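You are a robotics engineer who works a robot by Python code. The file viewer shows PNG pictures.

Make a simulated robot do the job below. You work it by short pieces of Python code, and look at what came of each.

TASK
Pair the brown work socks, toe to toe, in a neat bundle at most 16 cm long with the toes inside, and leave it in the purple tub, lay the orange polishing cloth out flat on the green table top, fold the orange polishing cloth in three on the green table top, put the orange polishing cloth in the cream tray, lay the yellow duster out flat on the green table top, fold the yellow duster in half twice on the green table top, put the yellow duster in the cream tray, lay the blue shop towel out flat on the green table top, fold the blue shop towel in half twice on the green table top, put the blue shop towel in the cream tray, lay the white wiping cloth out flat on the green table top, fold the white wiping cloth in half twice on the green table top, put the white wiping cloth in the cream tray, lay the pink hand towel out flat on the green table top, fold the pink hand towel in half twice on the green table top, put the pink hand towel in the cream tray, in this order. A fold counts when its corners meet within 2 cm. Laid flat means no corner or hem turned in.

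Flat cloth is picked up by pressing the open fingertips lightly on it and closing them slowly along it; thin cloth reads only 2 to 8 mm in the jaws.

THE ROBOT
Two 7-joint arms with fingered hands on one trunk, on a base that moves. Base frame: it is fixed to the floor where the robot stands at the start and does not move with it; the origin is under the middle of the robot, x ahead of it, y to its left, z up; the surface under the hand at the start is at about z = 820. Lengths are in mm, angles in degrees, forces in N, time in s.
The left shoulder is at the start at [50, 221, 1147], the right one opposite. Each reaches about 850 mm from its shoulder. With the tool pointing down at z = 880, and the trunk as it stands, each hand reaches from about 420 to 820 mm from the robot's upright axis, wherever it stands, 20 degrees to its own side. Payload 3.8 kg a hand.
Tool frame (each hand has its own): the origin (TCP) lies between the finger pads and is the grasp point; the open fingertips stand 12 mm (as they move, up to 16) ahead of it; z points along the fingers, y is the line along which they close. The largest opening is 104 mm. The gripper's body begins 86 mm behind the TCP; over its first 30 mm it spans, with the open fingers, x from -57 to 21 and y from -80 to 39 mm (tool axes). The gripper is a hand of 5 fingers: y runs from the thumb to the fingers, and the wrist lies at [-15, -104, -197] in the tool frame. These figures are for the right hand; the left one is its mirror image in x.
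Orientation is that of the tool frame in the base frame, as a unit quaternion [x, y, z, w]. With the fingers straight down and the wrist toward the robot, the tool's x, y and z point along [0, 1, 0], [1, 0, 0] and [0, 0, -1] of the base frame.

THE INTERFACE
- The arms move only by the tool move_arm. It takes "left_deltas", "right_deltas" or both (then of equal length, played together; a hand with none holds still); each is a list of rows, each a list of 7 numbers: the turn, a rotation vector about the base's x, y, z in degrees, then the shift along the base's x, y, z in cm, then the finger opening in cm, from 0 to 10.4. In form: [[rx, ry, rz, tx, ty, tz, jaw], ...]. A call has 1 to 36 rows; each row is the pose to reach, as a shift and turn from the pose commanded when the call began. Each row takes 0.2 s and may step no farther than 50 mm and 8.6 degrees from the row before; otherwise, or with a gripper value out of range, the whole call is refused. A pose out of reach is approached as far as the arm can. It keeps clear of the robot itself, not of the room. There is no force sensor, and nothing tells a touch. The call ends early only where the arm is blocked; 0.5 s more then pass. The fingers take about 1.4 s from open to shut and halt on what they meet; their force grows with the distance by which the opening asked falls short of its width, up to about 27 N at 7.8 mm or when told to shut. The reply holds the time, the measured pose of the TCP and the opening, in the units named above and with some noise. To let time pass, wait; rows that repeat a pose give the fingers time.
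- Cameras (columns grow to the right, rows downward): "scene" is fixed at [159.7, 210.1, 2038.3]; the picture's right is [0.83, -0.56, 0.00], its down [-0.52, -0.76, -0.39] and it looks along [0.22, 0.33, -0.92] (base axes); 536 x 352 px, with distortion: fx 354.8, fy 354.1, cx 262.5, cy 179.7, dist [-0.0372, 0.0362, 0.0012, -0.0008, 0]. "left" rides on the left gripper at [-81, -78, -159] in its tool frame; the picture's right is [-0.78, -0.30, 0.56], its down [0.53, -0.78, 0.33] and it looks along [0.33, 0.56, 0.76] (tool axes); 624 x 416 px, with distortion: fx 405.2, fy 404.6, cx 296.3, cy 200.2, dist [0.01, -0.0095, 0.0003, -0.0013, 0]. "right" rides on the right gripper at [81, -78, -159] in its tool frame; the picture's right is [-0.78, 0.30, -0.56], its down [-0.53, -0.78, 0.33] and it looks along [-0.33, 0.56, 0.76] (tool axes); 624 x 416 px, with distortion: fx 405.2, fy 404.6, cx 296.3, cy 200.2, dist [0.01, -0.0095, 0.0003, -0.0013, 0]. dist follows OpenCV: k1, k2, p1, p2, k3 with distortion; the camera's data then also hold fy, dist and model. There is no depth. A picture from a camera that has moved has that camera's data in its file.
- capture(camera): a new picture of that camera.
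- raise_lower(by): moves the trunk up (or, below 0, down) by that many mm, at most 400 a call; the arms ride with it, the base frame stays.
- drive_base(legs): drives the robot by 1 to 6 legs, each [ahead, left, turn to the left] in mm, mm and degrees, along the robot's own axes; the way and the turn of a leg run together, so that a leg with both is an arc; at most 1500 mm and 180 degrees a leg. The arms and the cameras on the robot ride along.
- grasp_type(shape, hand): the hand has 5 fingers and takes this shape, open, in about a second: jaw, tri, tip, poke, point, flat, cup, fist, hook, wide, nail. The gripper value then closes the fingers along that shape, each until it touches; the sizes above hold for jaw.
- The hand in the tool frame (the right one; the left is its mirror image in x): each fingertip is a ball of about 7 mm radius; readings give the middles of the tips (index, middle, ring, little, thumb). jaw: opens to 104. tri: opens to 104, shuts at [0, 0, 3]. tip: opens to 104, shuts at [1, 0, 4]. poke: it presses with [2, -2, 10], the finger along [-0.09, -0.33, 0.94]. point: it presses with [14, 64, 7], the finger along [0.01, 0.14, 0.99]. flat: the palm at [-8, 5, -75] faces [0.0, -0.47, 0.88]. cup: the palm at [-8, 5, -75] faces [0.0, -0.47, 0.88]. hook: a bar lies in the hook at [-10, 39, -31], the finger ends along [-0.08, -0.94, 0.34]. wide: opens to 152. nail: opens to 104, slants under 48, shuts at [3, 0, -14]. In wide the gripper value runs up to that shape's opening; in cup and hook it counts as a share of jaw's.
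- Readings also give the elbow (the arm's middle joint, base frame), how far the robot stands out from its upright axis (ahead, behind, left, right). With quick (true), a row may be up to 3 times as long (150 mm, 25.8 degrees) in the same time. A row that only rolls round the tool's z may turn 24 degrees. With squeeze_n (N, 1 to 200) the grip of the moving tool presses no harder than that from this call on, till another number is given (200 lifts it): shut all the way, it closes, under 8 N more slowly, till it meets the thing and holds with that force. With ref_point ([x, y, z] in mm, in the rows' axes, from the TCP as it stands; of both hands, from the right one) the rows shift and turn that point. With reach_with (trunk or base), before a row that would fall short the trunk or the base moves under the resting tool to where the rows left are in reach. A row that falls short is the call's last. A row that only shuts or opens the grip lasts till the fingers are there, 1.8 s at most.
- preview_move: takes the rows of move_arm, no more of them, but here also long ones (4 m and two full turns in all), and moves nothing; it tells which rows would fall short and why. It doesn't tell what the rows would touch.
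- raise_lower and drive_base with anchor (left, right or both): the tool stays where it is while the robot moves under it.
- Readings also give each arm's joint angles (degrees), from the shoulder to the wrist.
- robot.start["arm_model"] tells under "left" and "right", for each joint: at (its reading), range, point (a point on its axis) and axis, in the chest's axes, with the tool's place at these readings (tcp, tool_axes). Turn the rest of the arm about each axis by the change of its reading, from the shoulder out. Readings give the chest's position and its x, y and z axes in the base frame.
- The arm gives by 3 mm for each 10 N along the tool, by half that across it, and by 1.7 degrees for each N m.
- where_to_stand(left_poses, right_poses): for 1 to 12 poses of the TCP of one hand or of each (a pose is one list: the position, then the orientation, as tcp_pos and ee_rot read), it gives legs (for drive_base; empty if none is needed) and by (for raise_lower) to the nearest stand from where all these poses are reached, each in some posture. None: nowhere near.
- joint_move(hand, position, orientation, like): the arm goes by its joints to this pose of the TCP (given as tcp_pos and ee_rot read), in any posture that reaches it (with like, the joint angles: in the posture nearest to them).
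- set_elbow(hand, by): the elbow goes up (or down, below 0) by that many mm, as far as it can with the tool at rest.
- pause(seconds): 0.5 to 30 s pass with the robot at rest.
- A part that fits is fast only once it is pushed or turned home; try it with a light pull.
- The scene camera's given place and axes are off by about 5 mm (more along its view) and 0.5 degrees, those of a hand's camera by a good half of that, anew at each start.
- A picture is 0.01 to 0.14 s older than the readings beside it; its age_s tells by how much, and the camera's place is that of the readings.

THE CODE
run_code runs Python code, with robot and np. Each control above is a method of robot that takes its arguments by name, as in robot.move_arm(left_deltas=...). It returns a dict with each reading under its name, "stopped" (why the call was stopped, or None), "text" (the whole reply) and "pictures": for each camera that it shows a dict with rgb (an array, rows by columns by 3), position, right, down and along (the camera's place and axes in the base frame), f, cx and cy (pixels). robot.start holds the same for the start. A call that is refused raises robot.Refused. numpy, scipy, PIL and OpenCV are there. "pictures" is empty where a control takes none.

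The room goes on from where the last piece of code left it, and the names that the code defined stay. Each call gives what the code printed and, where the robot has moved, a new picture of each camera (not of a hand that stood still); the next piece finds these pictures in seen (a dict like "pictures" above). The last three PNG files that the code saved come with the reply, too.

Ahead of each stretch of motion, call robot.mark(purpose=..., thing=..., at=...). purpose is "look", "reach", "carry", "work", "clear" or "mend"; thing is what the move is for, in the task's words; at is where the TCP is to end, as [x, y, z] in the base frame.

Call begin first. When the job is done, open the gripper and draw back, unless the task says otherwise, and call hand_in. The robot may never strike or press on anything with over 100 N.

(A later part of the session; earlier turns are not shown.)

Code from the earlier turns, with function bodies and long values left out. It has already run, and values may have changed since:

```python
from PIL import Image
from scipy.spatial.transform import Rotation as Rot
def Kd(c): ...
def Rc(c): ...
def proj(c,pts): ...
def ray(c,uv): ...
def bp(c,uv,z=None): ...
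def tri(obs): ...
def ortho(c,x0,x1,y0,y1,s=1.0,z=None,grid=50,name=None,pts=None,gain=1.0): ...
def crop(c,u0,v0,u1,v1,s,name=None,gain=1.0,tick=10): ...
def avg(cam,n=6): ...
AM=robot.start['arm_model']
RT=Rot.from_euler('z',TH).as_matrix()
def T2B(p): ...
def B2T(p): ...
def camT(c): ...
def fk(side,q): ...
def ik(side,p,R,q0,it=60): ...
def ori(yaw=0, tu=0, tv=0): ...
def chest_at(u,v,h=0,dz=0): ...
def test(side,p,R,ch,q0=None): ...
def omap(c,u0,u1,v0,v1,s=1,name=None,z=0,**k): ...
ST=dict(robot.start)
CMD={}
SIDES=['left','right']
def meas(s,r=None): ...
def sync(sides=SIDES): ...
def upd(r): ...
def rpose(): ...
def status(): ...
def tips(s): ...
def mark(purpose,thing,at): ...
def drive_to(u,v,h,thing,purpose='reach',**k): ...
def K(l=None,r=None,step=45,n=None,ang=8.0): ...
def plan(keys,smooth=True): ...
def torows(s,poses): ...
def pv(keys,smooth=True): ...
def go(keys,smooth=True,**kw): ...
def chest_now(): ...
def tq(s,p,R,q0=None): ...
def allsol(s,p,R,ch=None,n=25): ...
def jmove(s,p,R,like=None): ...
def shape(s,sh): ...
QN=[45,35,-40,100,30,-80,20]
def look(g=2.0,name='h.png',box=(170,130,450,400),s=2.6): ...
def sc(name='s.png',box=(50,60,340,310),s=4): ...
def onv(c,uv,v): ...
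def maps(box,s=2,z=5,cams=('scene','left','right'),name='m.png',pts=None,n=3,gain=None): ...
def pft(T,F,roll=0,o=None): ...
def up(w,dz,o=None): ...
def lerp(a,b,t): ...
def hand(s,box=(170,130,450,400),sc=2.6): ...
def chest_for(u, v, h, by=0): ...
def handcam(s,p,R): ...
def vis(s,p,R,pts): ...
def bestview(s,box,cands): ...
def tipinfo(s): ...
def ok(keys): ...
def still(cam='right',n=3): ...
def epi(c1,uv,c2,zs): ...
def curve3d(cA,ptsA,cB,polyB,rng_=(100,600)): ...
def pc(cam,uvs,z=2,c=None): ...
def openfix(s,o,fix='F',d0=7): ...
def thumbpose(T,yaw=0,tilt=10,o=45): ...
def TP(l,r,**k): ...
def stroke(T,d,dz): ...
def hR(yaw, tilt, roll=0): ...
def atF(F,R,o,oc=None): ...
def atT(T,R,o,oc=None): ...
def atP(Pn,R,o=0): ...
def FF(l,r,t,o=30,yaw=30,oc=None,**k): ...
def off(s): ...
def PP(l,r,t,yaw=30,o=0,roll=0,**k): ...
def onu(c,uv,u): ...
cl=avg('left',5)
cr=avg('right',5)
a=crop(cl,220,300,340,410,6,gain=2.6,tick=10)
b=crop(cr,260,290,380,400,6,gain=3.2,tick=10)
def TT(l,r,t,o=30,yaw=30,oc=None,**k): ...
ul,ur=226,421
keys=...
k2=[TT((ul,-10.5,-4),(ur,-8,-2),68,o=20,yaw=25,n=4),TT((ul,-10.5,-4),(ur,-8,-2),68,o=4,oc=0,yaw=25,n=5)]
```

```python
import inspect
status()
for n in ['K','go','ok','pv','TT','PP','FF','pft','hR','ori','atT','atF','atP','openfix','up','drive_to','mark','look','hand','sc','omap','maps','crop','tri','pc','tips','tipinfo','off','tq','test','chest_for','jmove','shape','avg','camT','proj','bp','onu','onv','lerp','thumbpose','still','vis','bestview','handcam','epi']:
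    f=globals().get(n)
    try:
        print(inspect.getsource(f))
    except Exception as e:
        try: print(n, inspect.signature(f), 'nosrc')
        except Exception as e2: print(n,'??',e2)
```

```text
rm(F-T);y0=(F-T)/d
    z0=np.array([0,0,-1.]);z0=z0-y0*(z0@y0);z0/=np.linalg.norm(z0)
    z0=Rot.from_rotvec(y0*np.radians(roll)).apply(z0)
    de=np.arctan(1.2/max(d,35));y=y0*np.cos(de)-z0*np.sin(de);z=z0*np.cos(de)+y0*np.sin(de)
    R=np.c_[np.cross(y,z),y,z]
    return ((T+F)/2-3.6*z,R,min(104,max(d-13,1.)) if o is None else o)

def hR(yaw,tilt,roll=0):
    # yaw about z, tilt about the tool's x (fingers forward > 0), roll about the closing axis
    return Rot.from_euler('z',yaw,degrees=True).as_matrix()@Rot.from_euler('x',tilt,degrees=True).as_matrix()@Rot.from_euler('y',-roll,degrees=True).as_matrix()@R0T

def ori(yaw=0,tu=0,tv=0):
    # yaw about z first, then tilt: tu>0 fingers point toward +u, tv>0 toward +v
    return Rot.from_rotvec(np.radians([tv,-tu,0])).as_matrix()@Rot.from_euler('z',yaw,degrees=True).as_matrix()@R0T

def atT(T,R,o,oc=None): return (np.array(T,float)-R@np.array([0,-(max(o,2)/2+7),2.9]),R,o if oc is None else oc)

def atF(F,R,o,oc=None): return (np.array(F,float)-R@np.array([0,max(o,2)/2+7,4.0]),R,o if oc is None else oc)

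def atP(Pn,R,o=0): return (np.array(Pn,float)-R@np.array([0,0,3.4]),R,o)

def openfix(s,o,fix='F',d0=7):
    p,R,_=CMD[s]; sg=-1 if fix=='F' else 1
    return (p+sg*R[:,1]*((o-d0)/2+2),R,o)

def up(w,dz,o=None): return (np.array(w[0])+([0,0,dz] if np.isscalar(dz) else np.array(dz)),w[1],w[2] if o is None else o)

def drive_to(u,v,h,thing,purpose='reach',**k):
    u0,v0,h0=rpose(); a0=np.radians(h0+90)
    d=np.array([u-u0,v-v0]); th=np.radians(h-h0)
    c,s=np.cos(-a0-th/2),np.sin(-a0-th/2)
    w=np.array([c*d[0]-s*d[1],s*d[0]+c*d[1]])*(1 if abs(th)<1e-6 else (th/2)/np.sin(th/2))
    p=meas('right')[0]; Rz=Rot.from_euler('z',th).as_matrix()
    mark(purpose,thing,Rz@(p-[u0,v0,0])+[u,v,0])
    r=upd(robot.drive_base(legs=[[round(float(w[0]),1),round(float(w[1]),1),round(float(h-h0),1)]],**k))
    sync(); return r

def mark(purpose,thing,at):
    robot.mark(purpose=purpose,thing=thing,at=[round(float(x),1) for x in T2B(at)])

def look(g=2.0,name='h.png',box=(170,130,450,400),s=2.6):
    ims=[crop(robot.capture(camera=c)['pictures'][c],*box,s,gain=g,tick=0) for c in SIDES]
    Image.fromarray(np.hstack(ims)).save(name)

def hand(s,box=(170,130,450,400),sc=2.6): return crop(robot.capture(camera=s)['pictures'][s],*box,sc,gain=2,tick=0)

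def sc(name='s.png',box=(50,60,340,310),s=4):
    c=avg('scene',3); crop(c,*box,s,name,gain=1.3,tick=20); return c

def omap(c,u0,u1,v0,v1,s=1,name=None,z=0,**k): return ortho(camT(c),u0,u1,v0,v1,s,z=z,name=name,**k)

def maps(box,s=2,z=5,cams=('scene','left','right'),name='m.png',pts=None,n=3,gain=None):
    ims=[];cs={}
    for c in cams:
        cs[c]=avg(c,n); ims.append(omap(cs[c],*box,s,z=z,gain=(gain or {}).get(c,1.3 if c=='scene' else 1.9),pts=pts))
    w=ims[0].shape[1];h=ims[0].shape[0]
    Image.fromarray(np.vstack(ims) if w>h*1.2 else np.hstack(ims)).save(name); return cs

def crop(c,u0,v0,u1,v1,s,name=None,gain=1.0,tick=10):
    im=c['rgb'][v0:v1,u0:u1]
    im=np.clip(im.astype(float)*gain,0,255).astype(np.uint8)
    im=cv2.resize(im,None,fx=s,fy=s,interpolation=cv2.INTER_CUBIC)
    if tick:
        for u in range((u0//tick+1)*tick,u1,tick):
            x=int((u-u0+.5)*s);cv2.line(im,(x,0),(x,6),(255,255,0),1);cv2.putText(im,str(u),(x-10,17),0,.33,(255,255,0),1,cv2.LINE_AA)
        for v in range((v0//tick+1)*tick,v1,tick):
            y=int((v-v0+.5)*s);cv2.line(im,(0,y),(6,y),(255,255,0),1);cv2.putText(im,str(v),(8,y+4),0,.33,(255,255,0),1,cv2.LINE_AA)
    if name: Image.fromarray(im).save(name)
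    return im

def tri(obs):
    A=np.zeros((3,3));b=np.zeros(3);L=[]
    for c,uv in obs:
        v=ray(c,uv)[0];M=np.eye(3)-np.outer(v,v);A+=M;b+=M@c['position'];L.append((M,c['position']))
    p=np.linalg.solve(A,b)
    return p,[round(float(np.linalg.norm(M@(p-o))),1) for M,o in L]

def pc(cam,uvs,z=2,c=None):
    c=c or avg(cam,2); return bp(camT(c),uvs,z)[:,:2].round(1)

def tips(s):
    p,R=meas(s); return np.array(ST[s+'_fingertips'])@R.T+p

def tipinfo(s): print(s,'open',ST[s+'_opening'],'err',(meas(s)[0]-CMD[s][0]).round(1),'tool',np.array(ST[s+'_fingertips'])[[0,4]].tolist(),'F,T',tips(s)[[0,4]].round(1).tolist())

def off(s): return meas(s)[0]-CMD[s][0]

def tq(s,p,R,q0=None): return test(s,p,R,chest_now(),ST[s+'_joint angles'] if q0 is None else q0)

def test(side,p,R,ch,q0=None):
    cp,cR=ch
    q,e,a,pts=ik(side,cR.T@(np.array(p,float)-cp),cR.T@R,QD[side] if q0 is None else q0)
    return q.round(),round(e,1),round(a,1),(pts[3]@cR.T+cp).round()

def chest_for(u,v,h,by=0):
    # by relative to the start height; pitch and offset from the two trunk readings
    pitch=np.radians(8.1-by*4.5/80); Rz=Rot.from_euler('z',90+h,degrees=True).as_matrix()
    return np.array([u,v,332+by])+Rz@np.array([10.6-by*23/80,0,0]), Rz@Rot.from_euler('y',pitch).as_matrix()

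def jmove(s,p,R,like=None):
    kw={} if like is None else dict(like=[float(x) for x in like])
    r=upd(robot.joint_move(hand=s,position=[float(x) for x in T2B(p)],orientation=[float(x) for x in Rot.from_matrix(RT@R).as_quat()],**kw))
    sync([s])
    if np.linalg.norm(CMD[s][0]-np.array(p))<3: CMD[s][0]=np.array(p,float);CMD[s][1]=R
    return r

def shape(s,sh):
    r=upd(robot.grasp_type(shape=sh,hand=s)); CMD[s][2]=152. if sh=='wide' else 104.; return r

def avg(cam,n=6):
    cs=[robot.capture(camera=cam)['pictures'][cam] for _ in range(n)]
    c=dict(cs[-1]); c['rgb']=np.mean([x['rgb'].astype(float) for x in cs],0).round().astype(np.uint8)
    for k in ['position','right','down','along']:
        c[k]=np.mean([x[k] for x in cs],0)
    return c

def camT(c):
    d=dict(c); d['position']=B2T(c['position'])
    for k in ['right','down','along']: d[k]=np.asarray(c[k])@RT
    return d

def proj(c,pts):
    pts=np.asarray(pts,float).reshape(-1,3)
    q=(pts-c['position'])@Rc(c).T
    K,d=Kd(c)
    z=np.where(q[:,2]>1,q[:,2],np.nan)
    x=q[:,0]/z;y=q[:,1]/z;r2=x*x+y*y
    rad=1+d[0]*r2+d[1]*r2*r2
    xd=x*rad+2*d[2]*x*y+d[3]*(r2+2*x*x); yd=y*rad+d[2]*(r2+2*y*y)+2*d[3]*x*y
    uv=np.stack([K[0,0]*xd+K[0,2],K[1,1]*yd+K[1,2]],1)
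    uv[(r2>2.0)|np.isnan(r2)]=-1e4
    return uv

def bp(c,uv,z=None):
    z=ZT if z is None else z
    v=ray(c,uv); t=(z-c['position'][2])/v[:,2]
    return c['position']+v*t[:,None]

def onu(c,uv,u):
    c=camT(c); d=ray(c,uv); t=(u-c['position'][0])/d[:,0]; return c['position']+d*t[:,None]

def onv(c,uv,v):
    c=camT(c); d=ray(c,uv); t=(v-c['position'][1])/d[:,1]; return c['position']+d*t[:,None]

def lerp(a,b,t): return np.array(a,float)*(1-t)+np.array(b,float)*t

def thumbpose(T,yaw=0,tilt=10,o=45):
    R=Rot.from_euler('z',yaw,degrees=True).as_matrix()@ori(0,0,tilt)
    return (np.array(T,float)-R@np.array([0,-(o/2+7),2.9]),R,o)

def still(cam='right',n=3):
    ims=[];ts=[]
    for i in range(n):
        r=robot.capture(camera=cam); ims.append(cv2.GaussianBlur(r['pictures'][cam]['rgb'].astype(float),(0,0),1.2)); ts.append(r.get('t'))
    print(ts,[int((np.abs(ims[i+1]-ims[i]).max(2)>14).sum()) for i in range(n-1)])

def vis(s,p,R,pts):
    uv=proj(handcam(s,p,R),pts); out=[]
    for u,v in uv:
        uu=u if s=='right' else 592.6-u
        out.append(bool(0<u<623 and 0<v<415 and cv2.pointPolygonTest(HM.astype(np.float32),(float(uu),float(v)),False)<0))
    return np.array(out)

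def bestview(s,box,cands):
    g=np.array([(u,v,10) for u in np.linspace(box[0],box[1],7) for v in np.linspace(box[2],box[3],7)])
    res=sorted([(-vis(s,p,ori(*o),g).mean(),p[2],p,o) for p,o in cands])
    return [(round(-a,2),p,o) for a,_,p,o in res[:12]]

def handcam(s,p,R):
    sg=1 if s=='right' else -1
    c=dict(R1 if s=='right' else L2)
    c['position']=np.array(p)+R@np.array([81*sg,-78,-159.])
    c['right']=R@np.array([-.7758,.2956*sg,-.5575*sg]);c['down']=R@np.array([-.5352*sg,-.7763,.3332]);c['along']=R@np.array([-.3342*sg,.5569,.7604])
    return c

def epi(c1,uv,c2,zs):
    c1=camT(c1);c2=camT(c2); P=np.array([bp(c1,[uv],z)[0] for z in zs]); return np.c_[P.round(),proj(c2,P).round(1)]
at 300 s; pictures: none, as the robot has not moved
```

```python
status()
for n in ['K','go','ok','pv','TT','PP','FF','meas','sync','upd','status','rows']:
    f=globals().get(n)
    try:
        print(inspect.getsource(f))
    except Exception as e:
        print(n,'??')
```

```text
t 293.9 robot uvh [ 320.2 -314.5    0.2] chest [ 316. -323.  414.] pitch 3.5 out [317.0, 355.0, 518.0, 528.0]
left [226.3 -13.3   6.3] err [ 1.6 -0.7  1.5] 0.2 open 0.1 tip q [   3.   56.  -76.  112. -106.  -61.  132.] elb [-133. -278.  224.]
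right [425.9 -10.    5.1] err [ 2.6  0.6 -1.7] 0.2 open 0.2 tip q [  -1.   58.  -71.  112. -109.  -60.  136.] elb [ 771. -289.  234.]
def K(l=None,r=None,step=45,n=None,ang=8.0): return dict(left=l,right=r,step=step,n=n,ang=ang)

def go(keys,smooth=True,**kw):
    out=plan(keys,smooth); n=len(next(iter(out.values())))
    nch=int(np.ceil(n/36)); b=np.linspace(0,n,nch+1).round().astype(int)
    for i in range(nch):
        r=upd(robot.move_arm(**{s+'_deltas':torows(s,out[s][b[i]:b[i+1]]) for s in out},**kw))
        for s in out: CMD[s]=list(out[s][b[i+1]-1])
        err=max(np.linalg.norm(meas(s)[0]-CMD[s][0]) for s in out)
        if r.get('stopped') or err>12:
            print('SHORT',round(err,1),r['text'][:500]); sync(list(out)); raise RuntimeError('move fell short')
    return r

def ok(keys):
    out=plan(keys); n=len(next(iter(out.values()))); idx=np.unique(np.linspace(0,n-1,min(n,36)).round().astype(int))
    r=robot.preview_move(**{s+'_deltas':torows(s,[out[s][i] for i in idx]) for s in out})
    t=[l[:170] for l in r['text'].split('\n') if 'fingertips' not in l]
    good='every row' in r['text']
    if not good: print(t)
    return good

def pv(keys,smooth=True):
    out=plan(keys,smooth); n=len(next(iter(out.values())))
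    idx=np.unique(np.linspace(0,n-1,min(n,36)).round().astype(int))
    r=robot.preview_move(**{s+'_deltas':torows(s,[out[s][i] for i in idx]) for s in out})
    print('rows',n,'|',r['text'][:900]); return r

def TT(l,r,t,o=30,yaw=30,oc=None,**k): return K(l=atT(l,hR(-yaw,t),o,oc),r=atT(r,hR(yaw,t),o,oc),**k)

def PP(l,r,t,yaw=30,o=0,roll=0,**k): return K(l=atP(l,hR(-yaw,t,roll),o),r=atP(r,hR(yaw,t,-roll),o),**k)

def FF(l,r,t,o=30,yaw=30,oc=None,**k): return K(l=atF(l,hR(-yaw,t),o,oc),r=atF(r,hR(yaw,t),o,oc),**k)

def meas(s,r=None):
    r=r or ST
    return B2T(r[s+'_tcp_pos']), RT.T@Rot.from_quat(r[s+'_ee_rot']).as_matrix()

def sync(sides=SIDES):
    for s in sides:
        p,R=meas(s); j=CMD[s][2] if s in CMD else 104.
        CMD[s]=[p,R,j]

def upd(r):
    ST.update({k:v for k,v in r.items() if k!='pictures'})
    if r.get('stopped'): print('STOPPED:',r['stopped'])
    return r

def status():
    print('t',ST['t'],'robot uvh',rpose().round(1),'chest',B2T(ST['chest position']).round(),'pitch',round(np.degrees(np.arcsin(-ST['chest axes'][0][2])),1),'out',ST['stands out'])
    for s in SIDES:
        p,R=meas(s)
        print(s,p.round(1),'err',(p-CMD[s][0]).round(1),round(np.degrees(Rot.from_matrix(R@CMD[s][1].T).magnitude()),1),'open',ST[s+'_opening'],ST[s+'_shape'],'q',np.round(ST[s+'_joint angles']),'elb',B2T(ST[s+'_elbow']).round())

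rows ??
at 300 s; pictures: none, as the robot has not moved
```

```python
cS=avg('scene',3); crop(cS,0,0,536,352,2,'s.png',gain=1.3,tick=40)
ims=[crop(avg(c,2),0,0,624,416,1.3,gain=1.9,tick=0) for c in SIDES]
Image.fromarray(np.hstack(ims)).save('h.png')
for s in SIDES: tipinfo(s)
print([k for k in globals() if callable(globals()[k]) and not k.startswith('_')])
```

```text
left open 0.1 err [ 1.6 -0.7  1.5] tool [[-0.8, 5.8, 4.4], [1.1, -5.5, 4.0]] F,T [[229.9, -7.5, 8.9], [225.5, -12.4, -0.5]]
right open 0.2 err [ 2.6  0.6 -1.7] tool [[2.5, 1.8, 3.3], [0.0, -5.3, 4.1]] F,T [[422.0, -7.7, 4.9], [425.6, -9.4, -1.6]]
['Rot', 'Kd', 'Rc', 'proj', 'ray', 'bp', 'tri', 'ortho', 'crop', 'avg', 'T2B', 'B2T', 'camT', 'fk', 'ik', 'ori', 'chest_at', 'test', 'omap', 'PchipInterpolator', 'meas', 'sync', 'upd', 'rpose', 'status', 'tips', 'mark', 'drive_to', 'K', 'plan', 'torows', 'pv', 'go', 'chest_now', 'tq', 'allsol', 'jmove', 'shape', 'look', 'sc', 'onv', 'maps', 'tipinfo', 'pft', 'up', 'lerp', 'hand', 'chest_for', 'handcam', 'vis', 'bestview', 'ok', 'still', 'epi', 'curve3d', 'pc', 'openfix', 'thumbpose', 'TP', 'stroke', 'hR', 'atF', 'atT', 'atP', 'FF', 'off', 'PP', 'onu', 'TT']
at 304 s; pictures: s.png, h.png
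```

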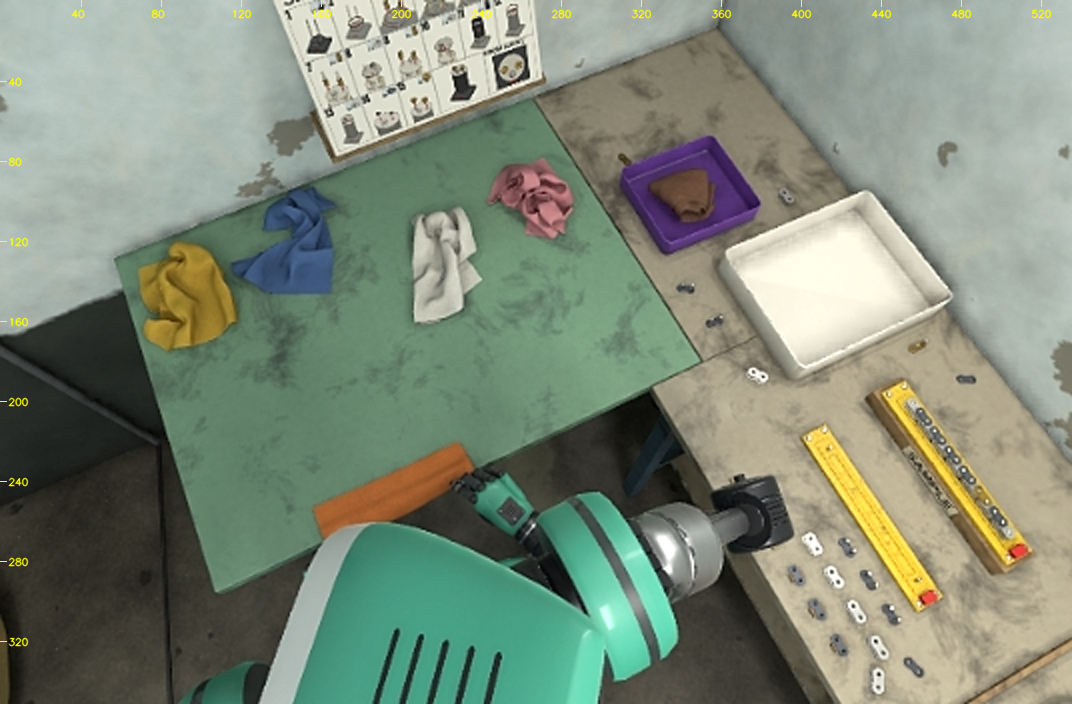

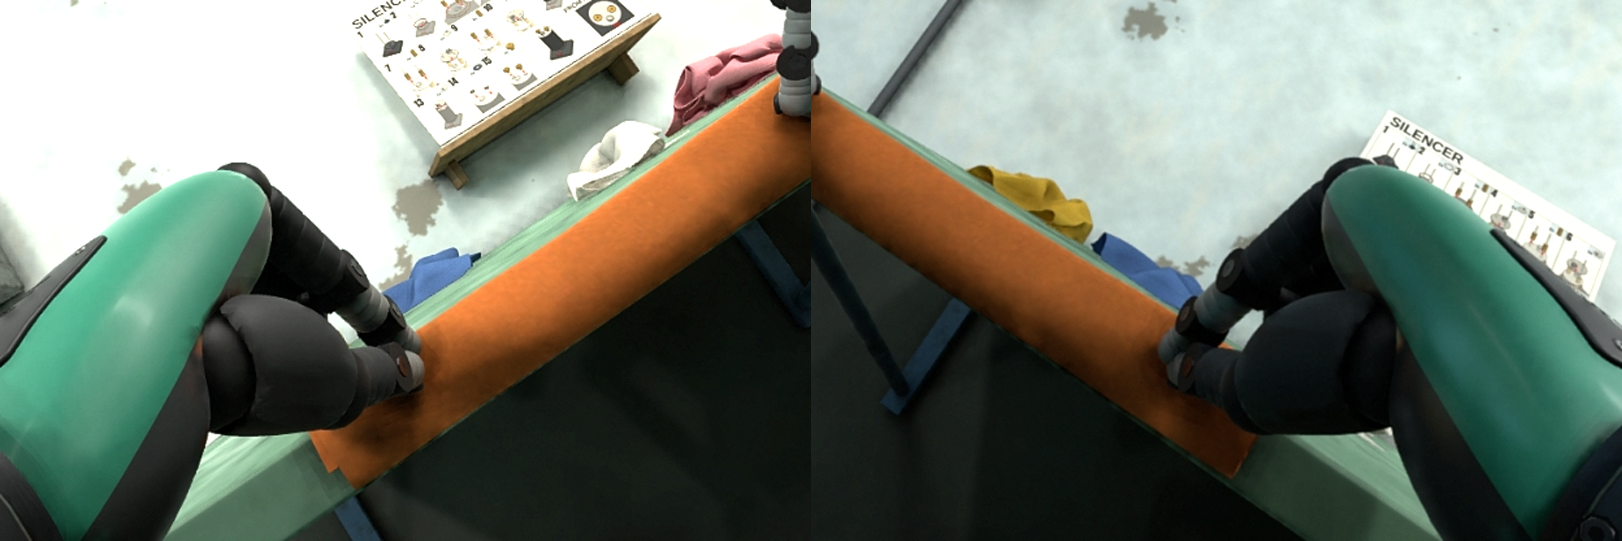

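```python
ul,ur=224,424
def scoop(t,yaw):
    return [TT((ul-14,-38,-36),(ur+14,-38,-36),t,o=50,yaw=yaw,n=7),
      TT((ul-4,-18,-38),(ur+4,-18,-38),t,o=54,yaw=yaw,n=3),
      TT((ul,-8.5,-36),(ur,-8.5,-36),t,o=54,yaw=yaw,n=2)]
for t,yaw in [(58,25),(58,32),(55,35),(60,35)]:
    ks=scoop(t,yaw); print(t,yaw,ok(ks))
    p,R,o=ks[-1]['left']; print((p+R@np.array([0,34,4])).round())
```

```text
58 25 True
[240.  25.  21.]
58 32 True
[244.  23.  21.]
55 35 True
[247.  24.  19.]
60 35 True
[244.  20.  22.]
at 307 s; pictures: scene
```

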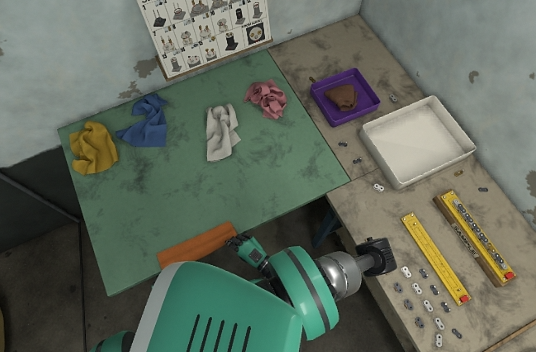

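```python
mark('mend','orange polishing cloth',(ur,8,-8))
go(scoop(58,28),squeeze_n=200)
for s in SIDES: tipinfo(s)
look(box=(120,110,500,416),s=2.0)
```

```text
left open 51.7 err [1.3 1.6 1.1] tool [[0.8, 33.9, 4.0], [0.5, -34.2, 2.7]] F,T [[242.0, 26.0, 22.2], [224.7, -6.8, -34.9]]
right open 52.9 err [ 2.2  0.5 -1.9] tool [[0.0, 33.8, 4.8], [0.5, -35.1, 2.9]] F,T [[408.7, 25.1, 18.7], [426.0, -8.6, -38.9]]
at 310 s; pictures: scene, right, left, h.png
```

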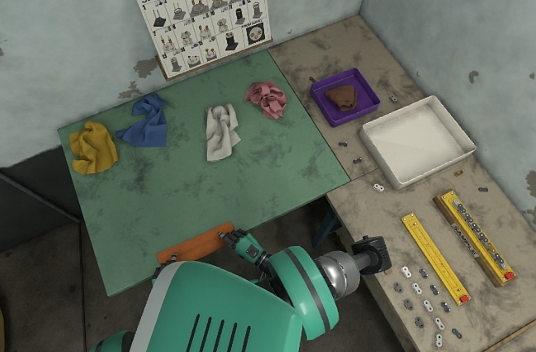

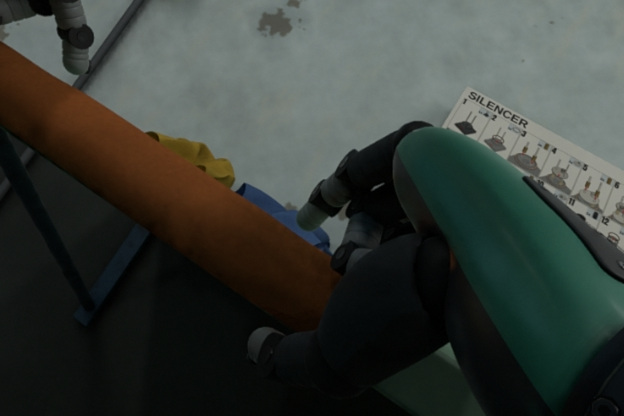

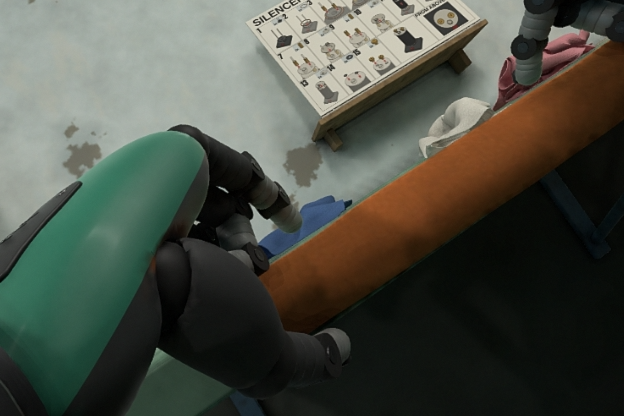

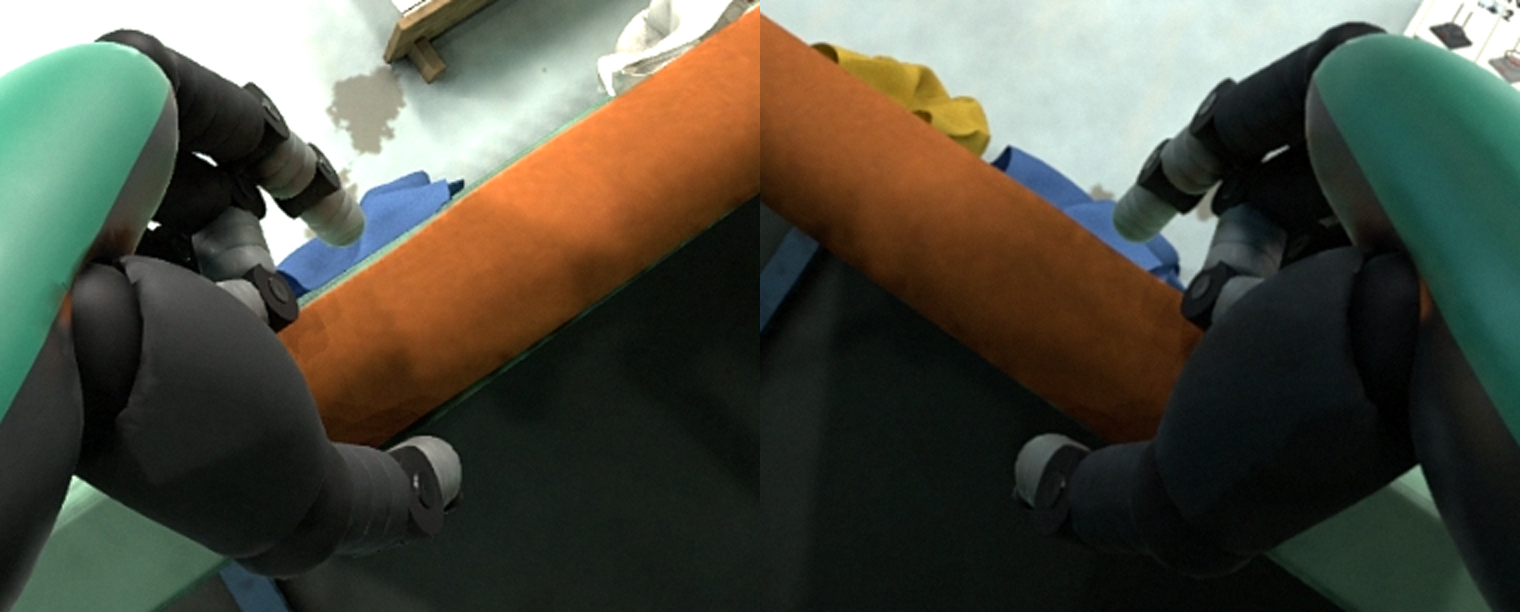

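```python
mark('reach','orange polishing cloth',(ur,-4,6))
ks=[TT((ul,-8.5,-20),(ur,-8,-18),58,o=40,yaw=28,n=3),TT((ul,-9,-5),(ur,-8.5,-2),58,o=24,yaw=28,n=3)]
go(ks)
for s in SIDES: tipinfo(s)
look(box=(120,110,500,416),s=2.0)
```

```text
left open 24.1 err [1.9 1.2 1.5] tool [[0.1, 17.7, 4.3], [-0.5, -19.4, 2.9]] F,T [[235.5, 10.5, 26.8], [226.2, -8.2, -3.9]]
right open 16.6 err [ 1.2 -1.5 -0.8] tool [[1.2, 9.2, 1.7], [2.8, -11.0, 1.3]] F,T [[417.6, 1.7, 21.7], [421.3, -8.7, 4.8]]
at 312 s; pictures: scene, right, left, h.png
```

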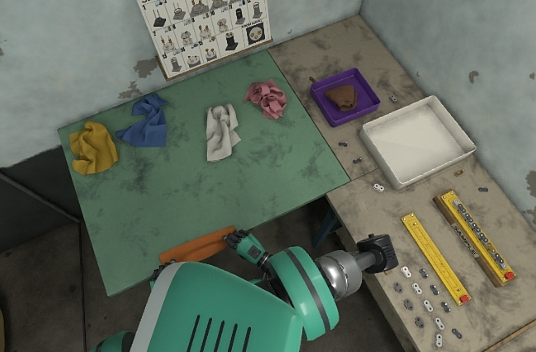

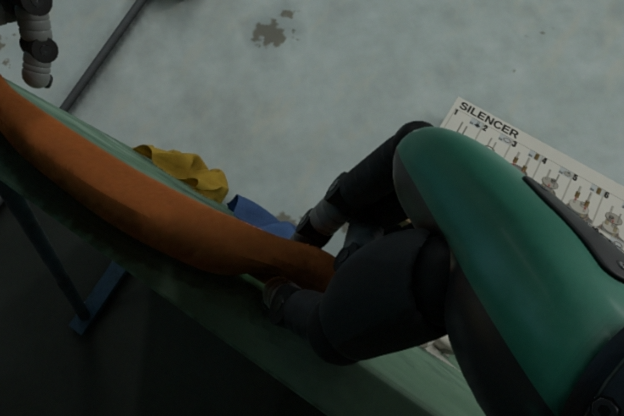

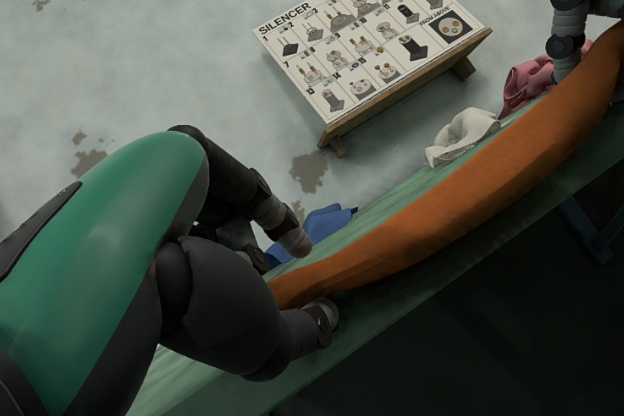

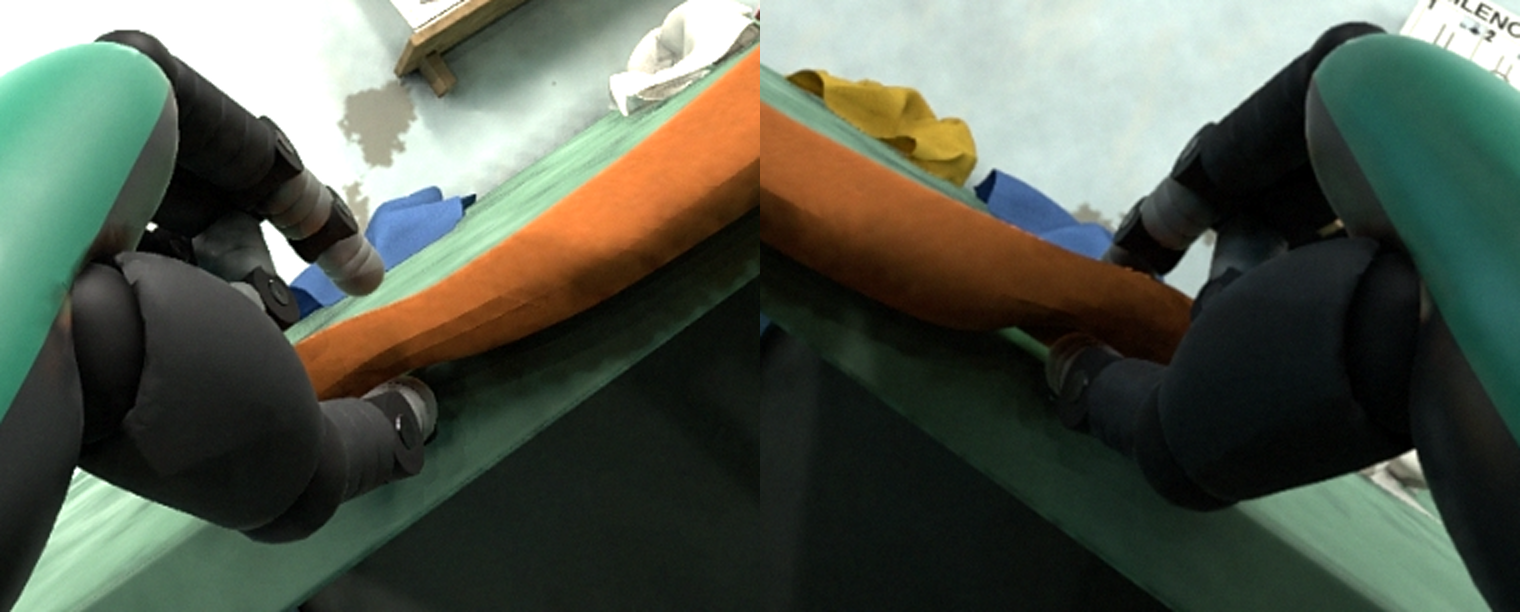

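```python
l=up(CMD['left'],(0,-2,2),0); r=up(CMD['right'],(0,0,0),0)
go([K(l=l,r=r,n=4),K(l=l,r=r,n=2)],squeeze_n=8)
for s in SIDES: tipinfo(s)
look(box=(120,110,500,416),s=2.0); c=sc()
```

```text
left open 9.3 err [ 2.1  0.6 -0.1] tool [[-1.5, 8.0, 3.8], [-1.4, -10.0, 2.3]] F,T [[234.5, 2.2, 19.3], [229.3, -7.3, 4.8]]
right open 8.3 err [ 2.4 -1.3 -1.3] tool [[1.1, 5.0, 2.4], [1.8, -11.6, 2.3]] F,T [[419.6, 0.5, 17.3], [423.1, -7.7, 3.3]]
at 315 s; pictures: scene, right, left, h.png, s.png
```

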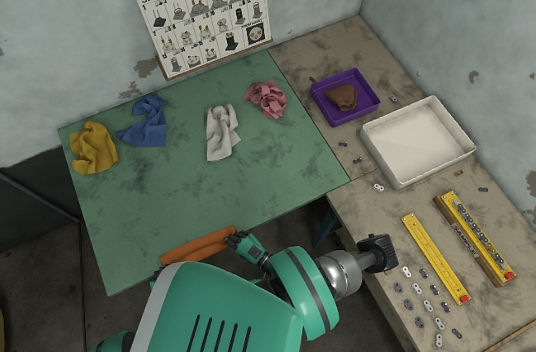

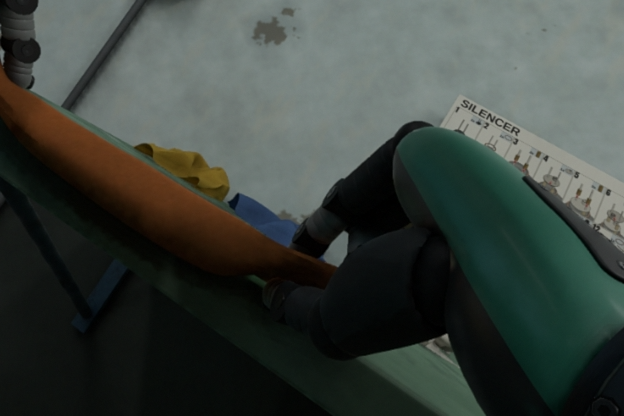

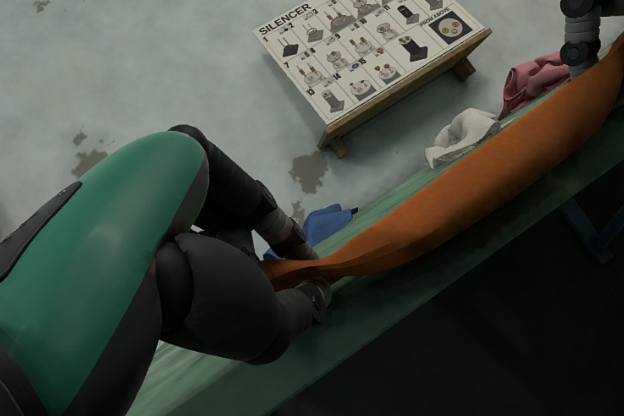

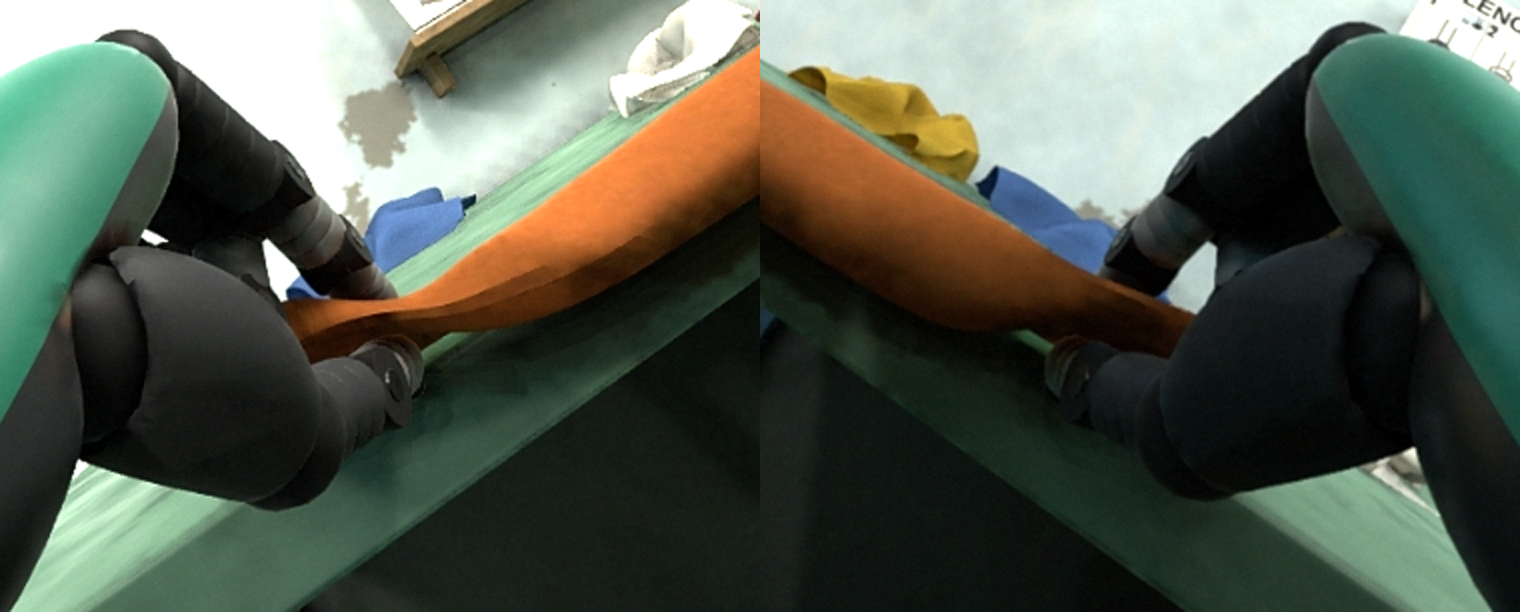

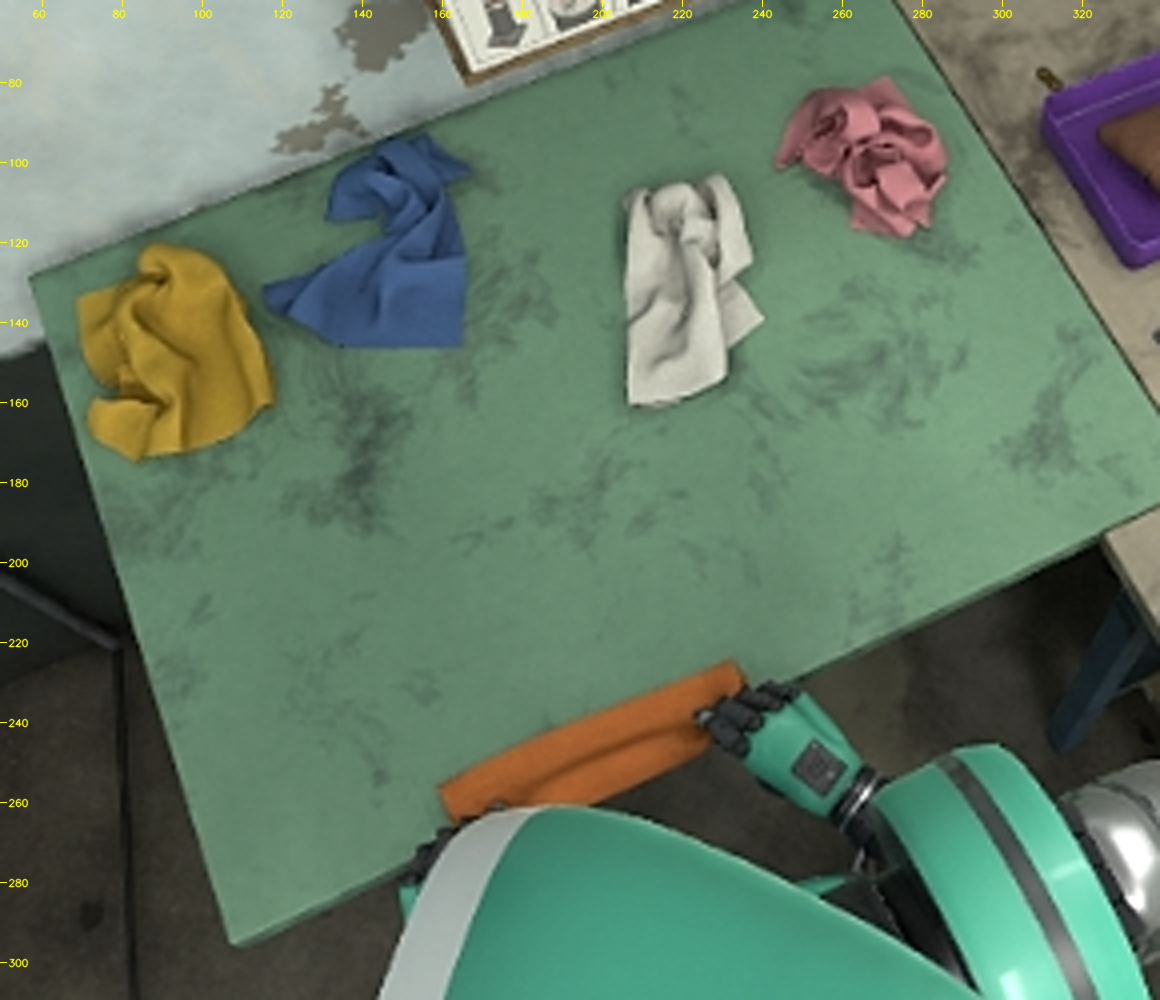

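```python
cS=avg('scene',5)
a=omap(cS,950,1480,-200,260,1.5,z=70,gain=1.0); b=omap(cS,950,1480,-200,260,1.5,z=3,gain=1.0)
Image.fromarray(np.hstack([a,b])).save('m.png')
print(QN if 'QN' in globals() else None)
for s in SIDES: print(s,[ (j['range']) for j in robot.start['arm_model'][s]['joints']] if 'joints' in robot.start['arm_model'][s] else robot.start['arm_model'][s].keys())
```

```text
[45, 35, -40, 100, 30, -80, 20]
left dict_keys(['at', 'range', 'point', 'axis', 'slides', 'tcp', 'tool_axes'])
right dict_keys(['at', 'range', 'point', 'axis', 'slides', 'tcp', 'tool_axes'])
at 315 s; pictures: m.png
```

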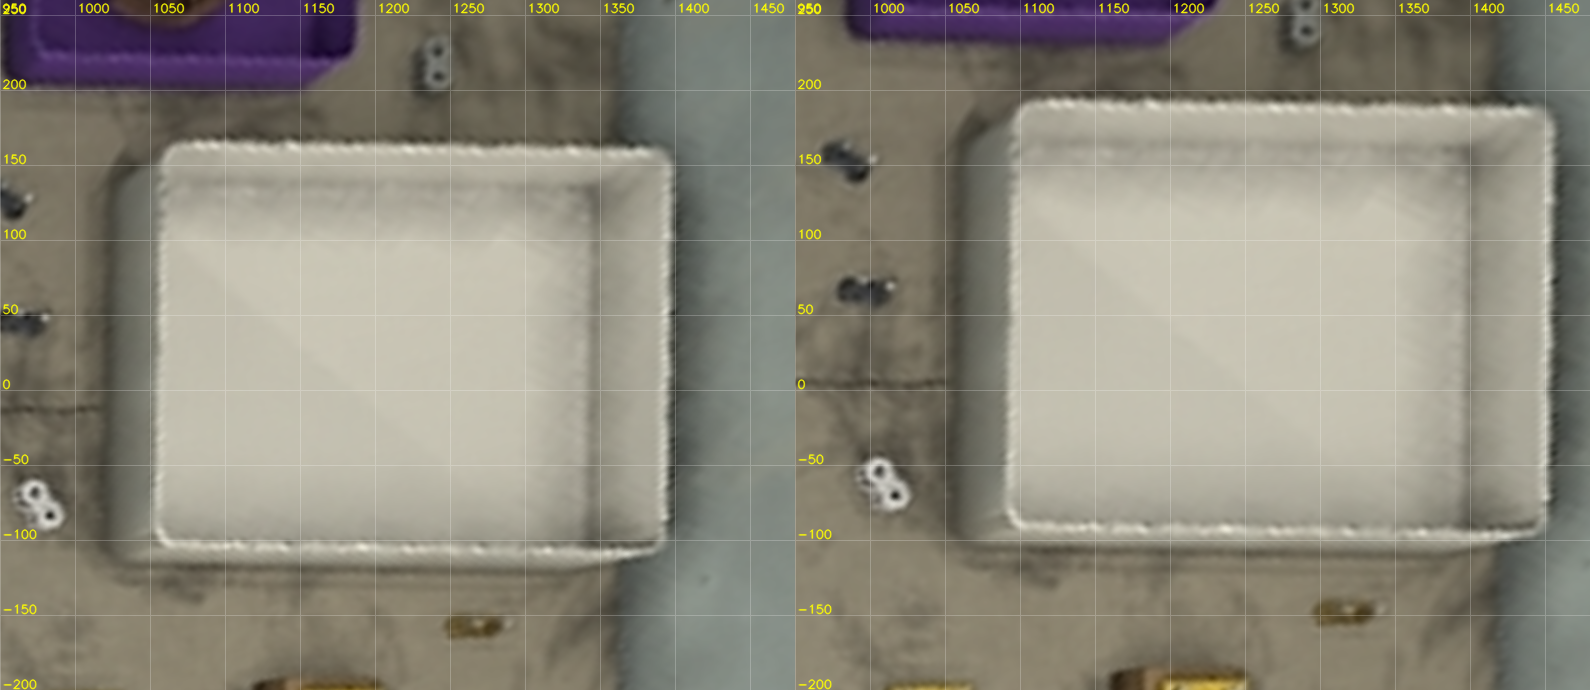

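```python
print(AM['left']['range'],AM['right']['range'])
def marg(s,q):
    rg=np.array(AM[s]['range']); return np.minimum(q-rg[:,0],rg[:,1]-q).min()
qL=ST['left_joint angles'];qR=ST['right_joint angles']
for (u,v,h,by) in [(520,-290,-45,-60),(520,-290,-45,0),(550,-270,-50,0),(560,-260,-55,0),(560,-260,-55,-60),(570,-260,-65,-40),(580,-250,-45,0)]:
    ch=chest_for(u,v,h,by); print((u,v,h,by))
    for s,Pn,cands,q0 in [('left',(1130,85,16),[(-45,20),(-35,25),(-60,30)],qL),('right',(1319,85,16),[(0,25),(-20,30),(-30,40)],qR)]:
        for yw,t in cands:
            p,R,_=atP(Pn,hR(yw,t)); r=test(s,p,R,ch,q0); print('   ',s,yw,t,r,round(marg(s,r[0])))
```

```text
[[-66.0, 170.0], [-23.0, 147.0], [-147.0, 147.0], [2.0, 144.0], [-164.0, 164.0], [-115.0, 115.0], [-172.0, 172.0]] [[-66.0, 170.0], [-23.0, 147.0], [-147.0, 147.0], [2.0, 144.0], [-164.0, 164.0], [-115.0, 115.0], [-172.0, 172.0]]
(520, -290, -45, -60)
    left -45 20 (array([ 82., -18., -72.,  41.,   8., -62.,  69.]), np.float64(0.0), np.float64(0.0), array([674.,  13., 181.])) 5
    left -35 25 (array([ 83., -22., -76.,  31.,   1., -66.,  81.]), np.float64(45.1), np.float64(3.3), array([683.,  -7., 187.])) 1
    left -60 30 (array([ 73.,  -5., -70.,  60.,  -2., -50.,  64.]), np.float64(0.0), np.float64(0.0), array([632.,  57., 136.])) 18
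    right 0 25 (array([ 106.,   17., -146.,   18., -140.,  -42.,  171.]), np.float64(144.1), np.float64(99.2), array([ 974., -246.,  261.])) 1
    right -20 30 (array([ 92.,  10., -50.,   3., -53.,  44.,  91.]), np.float64(137.8), np.float64(16.0), array([ 948., -212.,  237.])) 1
    right -30 40 (array([ 78.,  33., -68.,  38., -32.,  12., 101.]), np.float64(0.0), np.float64(0.0), array([ 991., -322.,  171.])) 36
(520, -290, -45, 0)
    left -45 20 (array([ 76., -22., -71.,  17.,   3., -47.,  72.]), np.float64(83.9), np.float64(6.0), array([668., -21., 239.])) 1
    left -35 25 (array([ 74., -22., -65.,  12., -15., -54.,  85.]), np.float64(164.3), np.float64(11.5), array([666., -21., 233.])) 1
    left -60 30 (array([ 68., -11., -72.,  43.,  -8., -39.,  71.]), np.float64(0.0), np.float64(0.0), array([633.,  18., 193.])) 12
    right 0 25 (array([  84.,   13., -146.,    4., -132.,  -56.,  171.]), np.float64(106.3), np.float64(91.8), array([ 940., -252.,  233.])) 1
    right -20 30 (array([ 169.,  -22.,  -32.,    3.,  -65.,  114., -171.]), np.float64(1044.3), np.float64(65.9), array([ 669., -279.,  585.])) 1
    right -30 40 (array([  76.,   16.,  -18.,   10.,  -85.,   26., -171.]), np.float64(71.4), np.float64(89.2), array([ 956., -270.,  245.])) 1
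(550, -270, -50, 0)
    left -45 20 (array([ 66.,  -8., -67.,  54.,  -4., -66.,  72.]), np.float64(0.0), np.float64(0.0), array([679.,  41., 185.])) 15
    left -35 25 (array([ 66., -14., -68.,  46., -14., -71.,  83.]), np.float64(0.0), np.float64(0.0), array([693.,   9., 189.])) 9
    left -60 30 (array([ 59.,   2., -66.,  67., -13., -51.,  67.]), np.float64(0.0), np.float64(0.0), array([635.,  70., 150.])) 25
    right 0 25 (array([  91.,   11., -145.,   17., -138.,  -50.,  171.]), np.float64(91.9), np.float64(90.9), array([ 974., -255.,  265.])) 1
    right -20 30 (array([ 169.,  -22.,  -79.,    3., -104.,   89., -171.]), np.float64(876.8), np.float64(31.5), array([ 704., -252.,  574.])) 1
    right -30 40 (array([ 71.,  10., -24.,  11., -59.,  25.,  79.]), np.float64(1.0), np.float64(0.2), array([ 964., -264.,  221.])) 9
(560, -260, -55, 0)
    left -45 20 (array([ 60.,  -0., -61.,  67.,  -9., -72.,  70.]), np.float64(0.0), np.float64(0.0), array([684.,  64., 157.])) 23
    left -35 25 (array([ 59.,  -6., -61.,  60., -20., -77.,  79.]), np.float64(0.0), np.float64(0.0), array([697.,  35., 156.])) 17
    left -60 30 (array([ 53.,   9., -61.,  77., -15., -56.,  66.]), np.float64(0.0), np.float64(0.0), array([640.,  91., 131.])) 32
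    right 0 25 (array([  89.,    3., -146.,    4., -140.,  -50.,  171.]), np.float64(117.8), np.float64(98.4), array([ 959., -247.,  256.])) 1
    right -20 30 (array([ 169.,  -22.,  -31.,    3.,  -42.,   99., -171.]), np.float64(1082.1), np.float64(75.4), array([ 708., -275.,  585.])) 1
    right -30 40 (array([ 66.,   6., -19.,  22., -75.,  23.,  90.]), np.float64(15.7), np.float64(0.5), array([ 954., -280.,  195.])) 20
(560, -260, -55, -60)
    left -45 20 (array([ 65.,   2., -58.,  77.,  -6., -81.,  65.]), np.float64(0.0), np.float64(0.0), array([697.,  85., 102.])) 25
    left -35 25 (array([ 63.,  -5., -57.,  71., -20., -86.,  72.]), np.float64(0.0), np.float64(0.0), array([709.,  54.,  96.])) 18
    left -60 30 (array([ 58.,  11., -58.,  88., -10., -64.,  60.]), np.float64(0.0), np.float64(0.0), array([653., 113.,  77.])) 34
    right 0 25 (array([ 169.,  -22.,  -57.,    3.,  -77.,  114., -171.]), np.float64(806.6), np.float64(29.8), array([ 735., -246.,  512.])) 1
    right -20 30 (array([ 90.,  16., -90.,  21., -27.,  31., 106.]), np.float64(0.0), np.float64(0.0), array([1003., -283.,  205.])) 19
    right -30 40 (array([ 83.,  28., -83.,  47., -16.,   6.,  93.]), np.float64(0.0), np.float64(0.0), array([1016., -344.,  180.])) 45
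(570, -260, -65, -40)
    left -45 20 (array([ 53.,  12., -48.,  89., -12., -84.,  63.]), np.float64(0.0), np.float64(0.0), array([705.,  92.,  84.])) 31
    left -35 25 (array([ 49.,   3., -44.,  84., -30., -87.,  66.]), np.float64(0.0), np.float64(0.0), array([713.,  47.,  69.])) 26
    left -60 30 (array([ 49.,  24., -51.,  98., -13., -67.,  62.]), np.float64(0.0), np.float64(0.0), array([660., 132.,  79.])) 46
    right 0 25 (array([ 78.,  10., -61.,  36., -59.,  52., 105.]), np.float64(138.4), np.float64(8.0), array([ 979., -341.,  188.])) 33
    right -20 30 (array([ 95., -22., -77.,   3., -23., 102.,  64.]), np.float64(415.0), np.float64(91.3), array([ 897., -202.,  269.])) 1
    right -30 40 (array([ 85.,  -9., -17.,   3., -67.,  26.,  75.]), np.float64(57.0), np.float64(5.7), array([ 952., -264.,  234.])) 1
(580, -250, -45, 0)
    left -45 20 (array([ 64., -10., -70.,  60.,  -5., -69.,  72.]), np.float64(0.0), np.float64(0.0), array([682.,  57., 174.])) 13
    left -35 25 (array([ 63., -16., -71.,  53., -15., -75.,  82.]), np.float64(0.0), np.float64(0.0), array([696.,  27., 177.])) 7
    left -60 30 (array([ 56.,  -0., -68.,  72., -14., -53.,  66.]), np.float64(0.0), np.float64(0.0), array([637.,  80., 139.])) 23
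    right 0 25 (array([ 109.,   25., -146.,   45., -119.,  -36.,  171.]), np.float64(164.5), np.float64(72.8), array([1040., -254.,  352.])) 1
    right -20 30 (array([ 69.,  37., -65.,  45., -53.,  23., 116.]), np.float64(0.0), np.float64(0.0), array([1039., -323.,  216.])) 43
    right -30 40 (array([ 58.,  40., -57.,  57., -42.,   4., 104.]), np.float64(0.0), np.float64(0.0), array([1028., -352.,  184.])) 55
at 315 s; pictures: none, as the robot has not moved
```

```python
def bpose(w): return [float(x) for x in T2B(w[0])]+[float(x) for x in Rot.from_matrix(RT@w[1]).as_quat()]
def leg2pose(legs):
    u,v,h=rpose()
    for a,l,t in legs:
        th=np.radians(t); f=1 if abs(th)<1e-6 else np.sin(th/2)/(th/2)
        a0=np.radians(h+90)+th/2
        u+=f*(a*np.cos(a0)-l*np.sin(a0)); v+=f*(a*np.sin(a0)+l*np.cos(a0)); h+=t
    return np.round([u,v,h],1)
for ly,lt,ry,rt in [(-50,22,-25,38),(-40,22,-10,30)]:
    r=robot.where_to_stand(left_poses=[bpose(atP((1130,85,16),hR(ly,lt))),bpose(atP((1130,130,120),hR(ly,lt)))],right_poses=[bpose(atP((1319,85,16),hR(ry,rt))),bpose(atP((1319,130,120),hR(ry,rt)))])
    print(r['text'][:300]); 
    if r.get('legs') is not None: print(leg2pose(r['legs']),r.get('by'))
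crop(cS,280,170,420,352,6,'s.png',gain=2.5,tick=20);
print(robot.start['text'][:1500] if 'text' in robot.start else '')
```

```text
legs: [[0.0, -300.0, 0.0], [0.0, 0.0, -30.0]]
by: -200.0
[ 620.2 -313.2  -29.8] -200.0
legs: [[0.0, -300.0, 0.0], [0.0, 0.0, -30.0]]
by: -200.0
[ 620.2 -313.2  -29.8] -200.0
t: 0.0
left_tcp_pos: [316.2, 474.1, 1046.7]
left_ee_rot: [0.707, 0.707, -0.001, 0.0]
left_opening: 103.7
left_shape: jaw
left_fingertips: [[-5.8, 57.8, 3.7], [10.4, 58.6, 3.6], [27.8, 59.8, 0.0], [43.5, 57.2, -19.4], [0.1, -59.2, 2.4]]
left_joint angles: [-3.7, 48.3, 63.3, 127.8, 72.3, -110.4, -0.7]
left_elbow: [30.5, 458.2, 970.2]
right_tcp_pos: [535.6, 20.2, 1134.3]
right_ee_rot: [0.708, 0.707, 0.0, 0.001]
right_opening: 103.3
right_shape: jaw
right_fingertips: [[6.0, 58.5, 3.1], [-10.7, 59.3, 3.1], [-27.8, 58.8, 0.5], [-43.8, 56.3, -18.8], [0.3, -59.1, 1.5]]
right_joint angles: [107.3, 17.5, -70.1, 90.6, -116.7, 100.0, -113.9]
right_elbow: [332.5, -283.5, 1204.2]
trunk travel left (down, up): [-225.0, 231.0]
robot x, y, heading: [0.2, -1.9, -0.0]
stands out: [611.0, 361.0, 536.0, 353.0]
chest position: [10.8, 0.5, 1152.5]
chest axes: [[0.99, 0.0, -0.141], [0.0, 1.0, -0.0001], [0.141, 0.0001, 0.99]]
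at 315 s; pictures: scene, s.png
```

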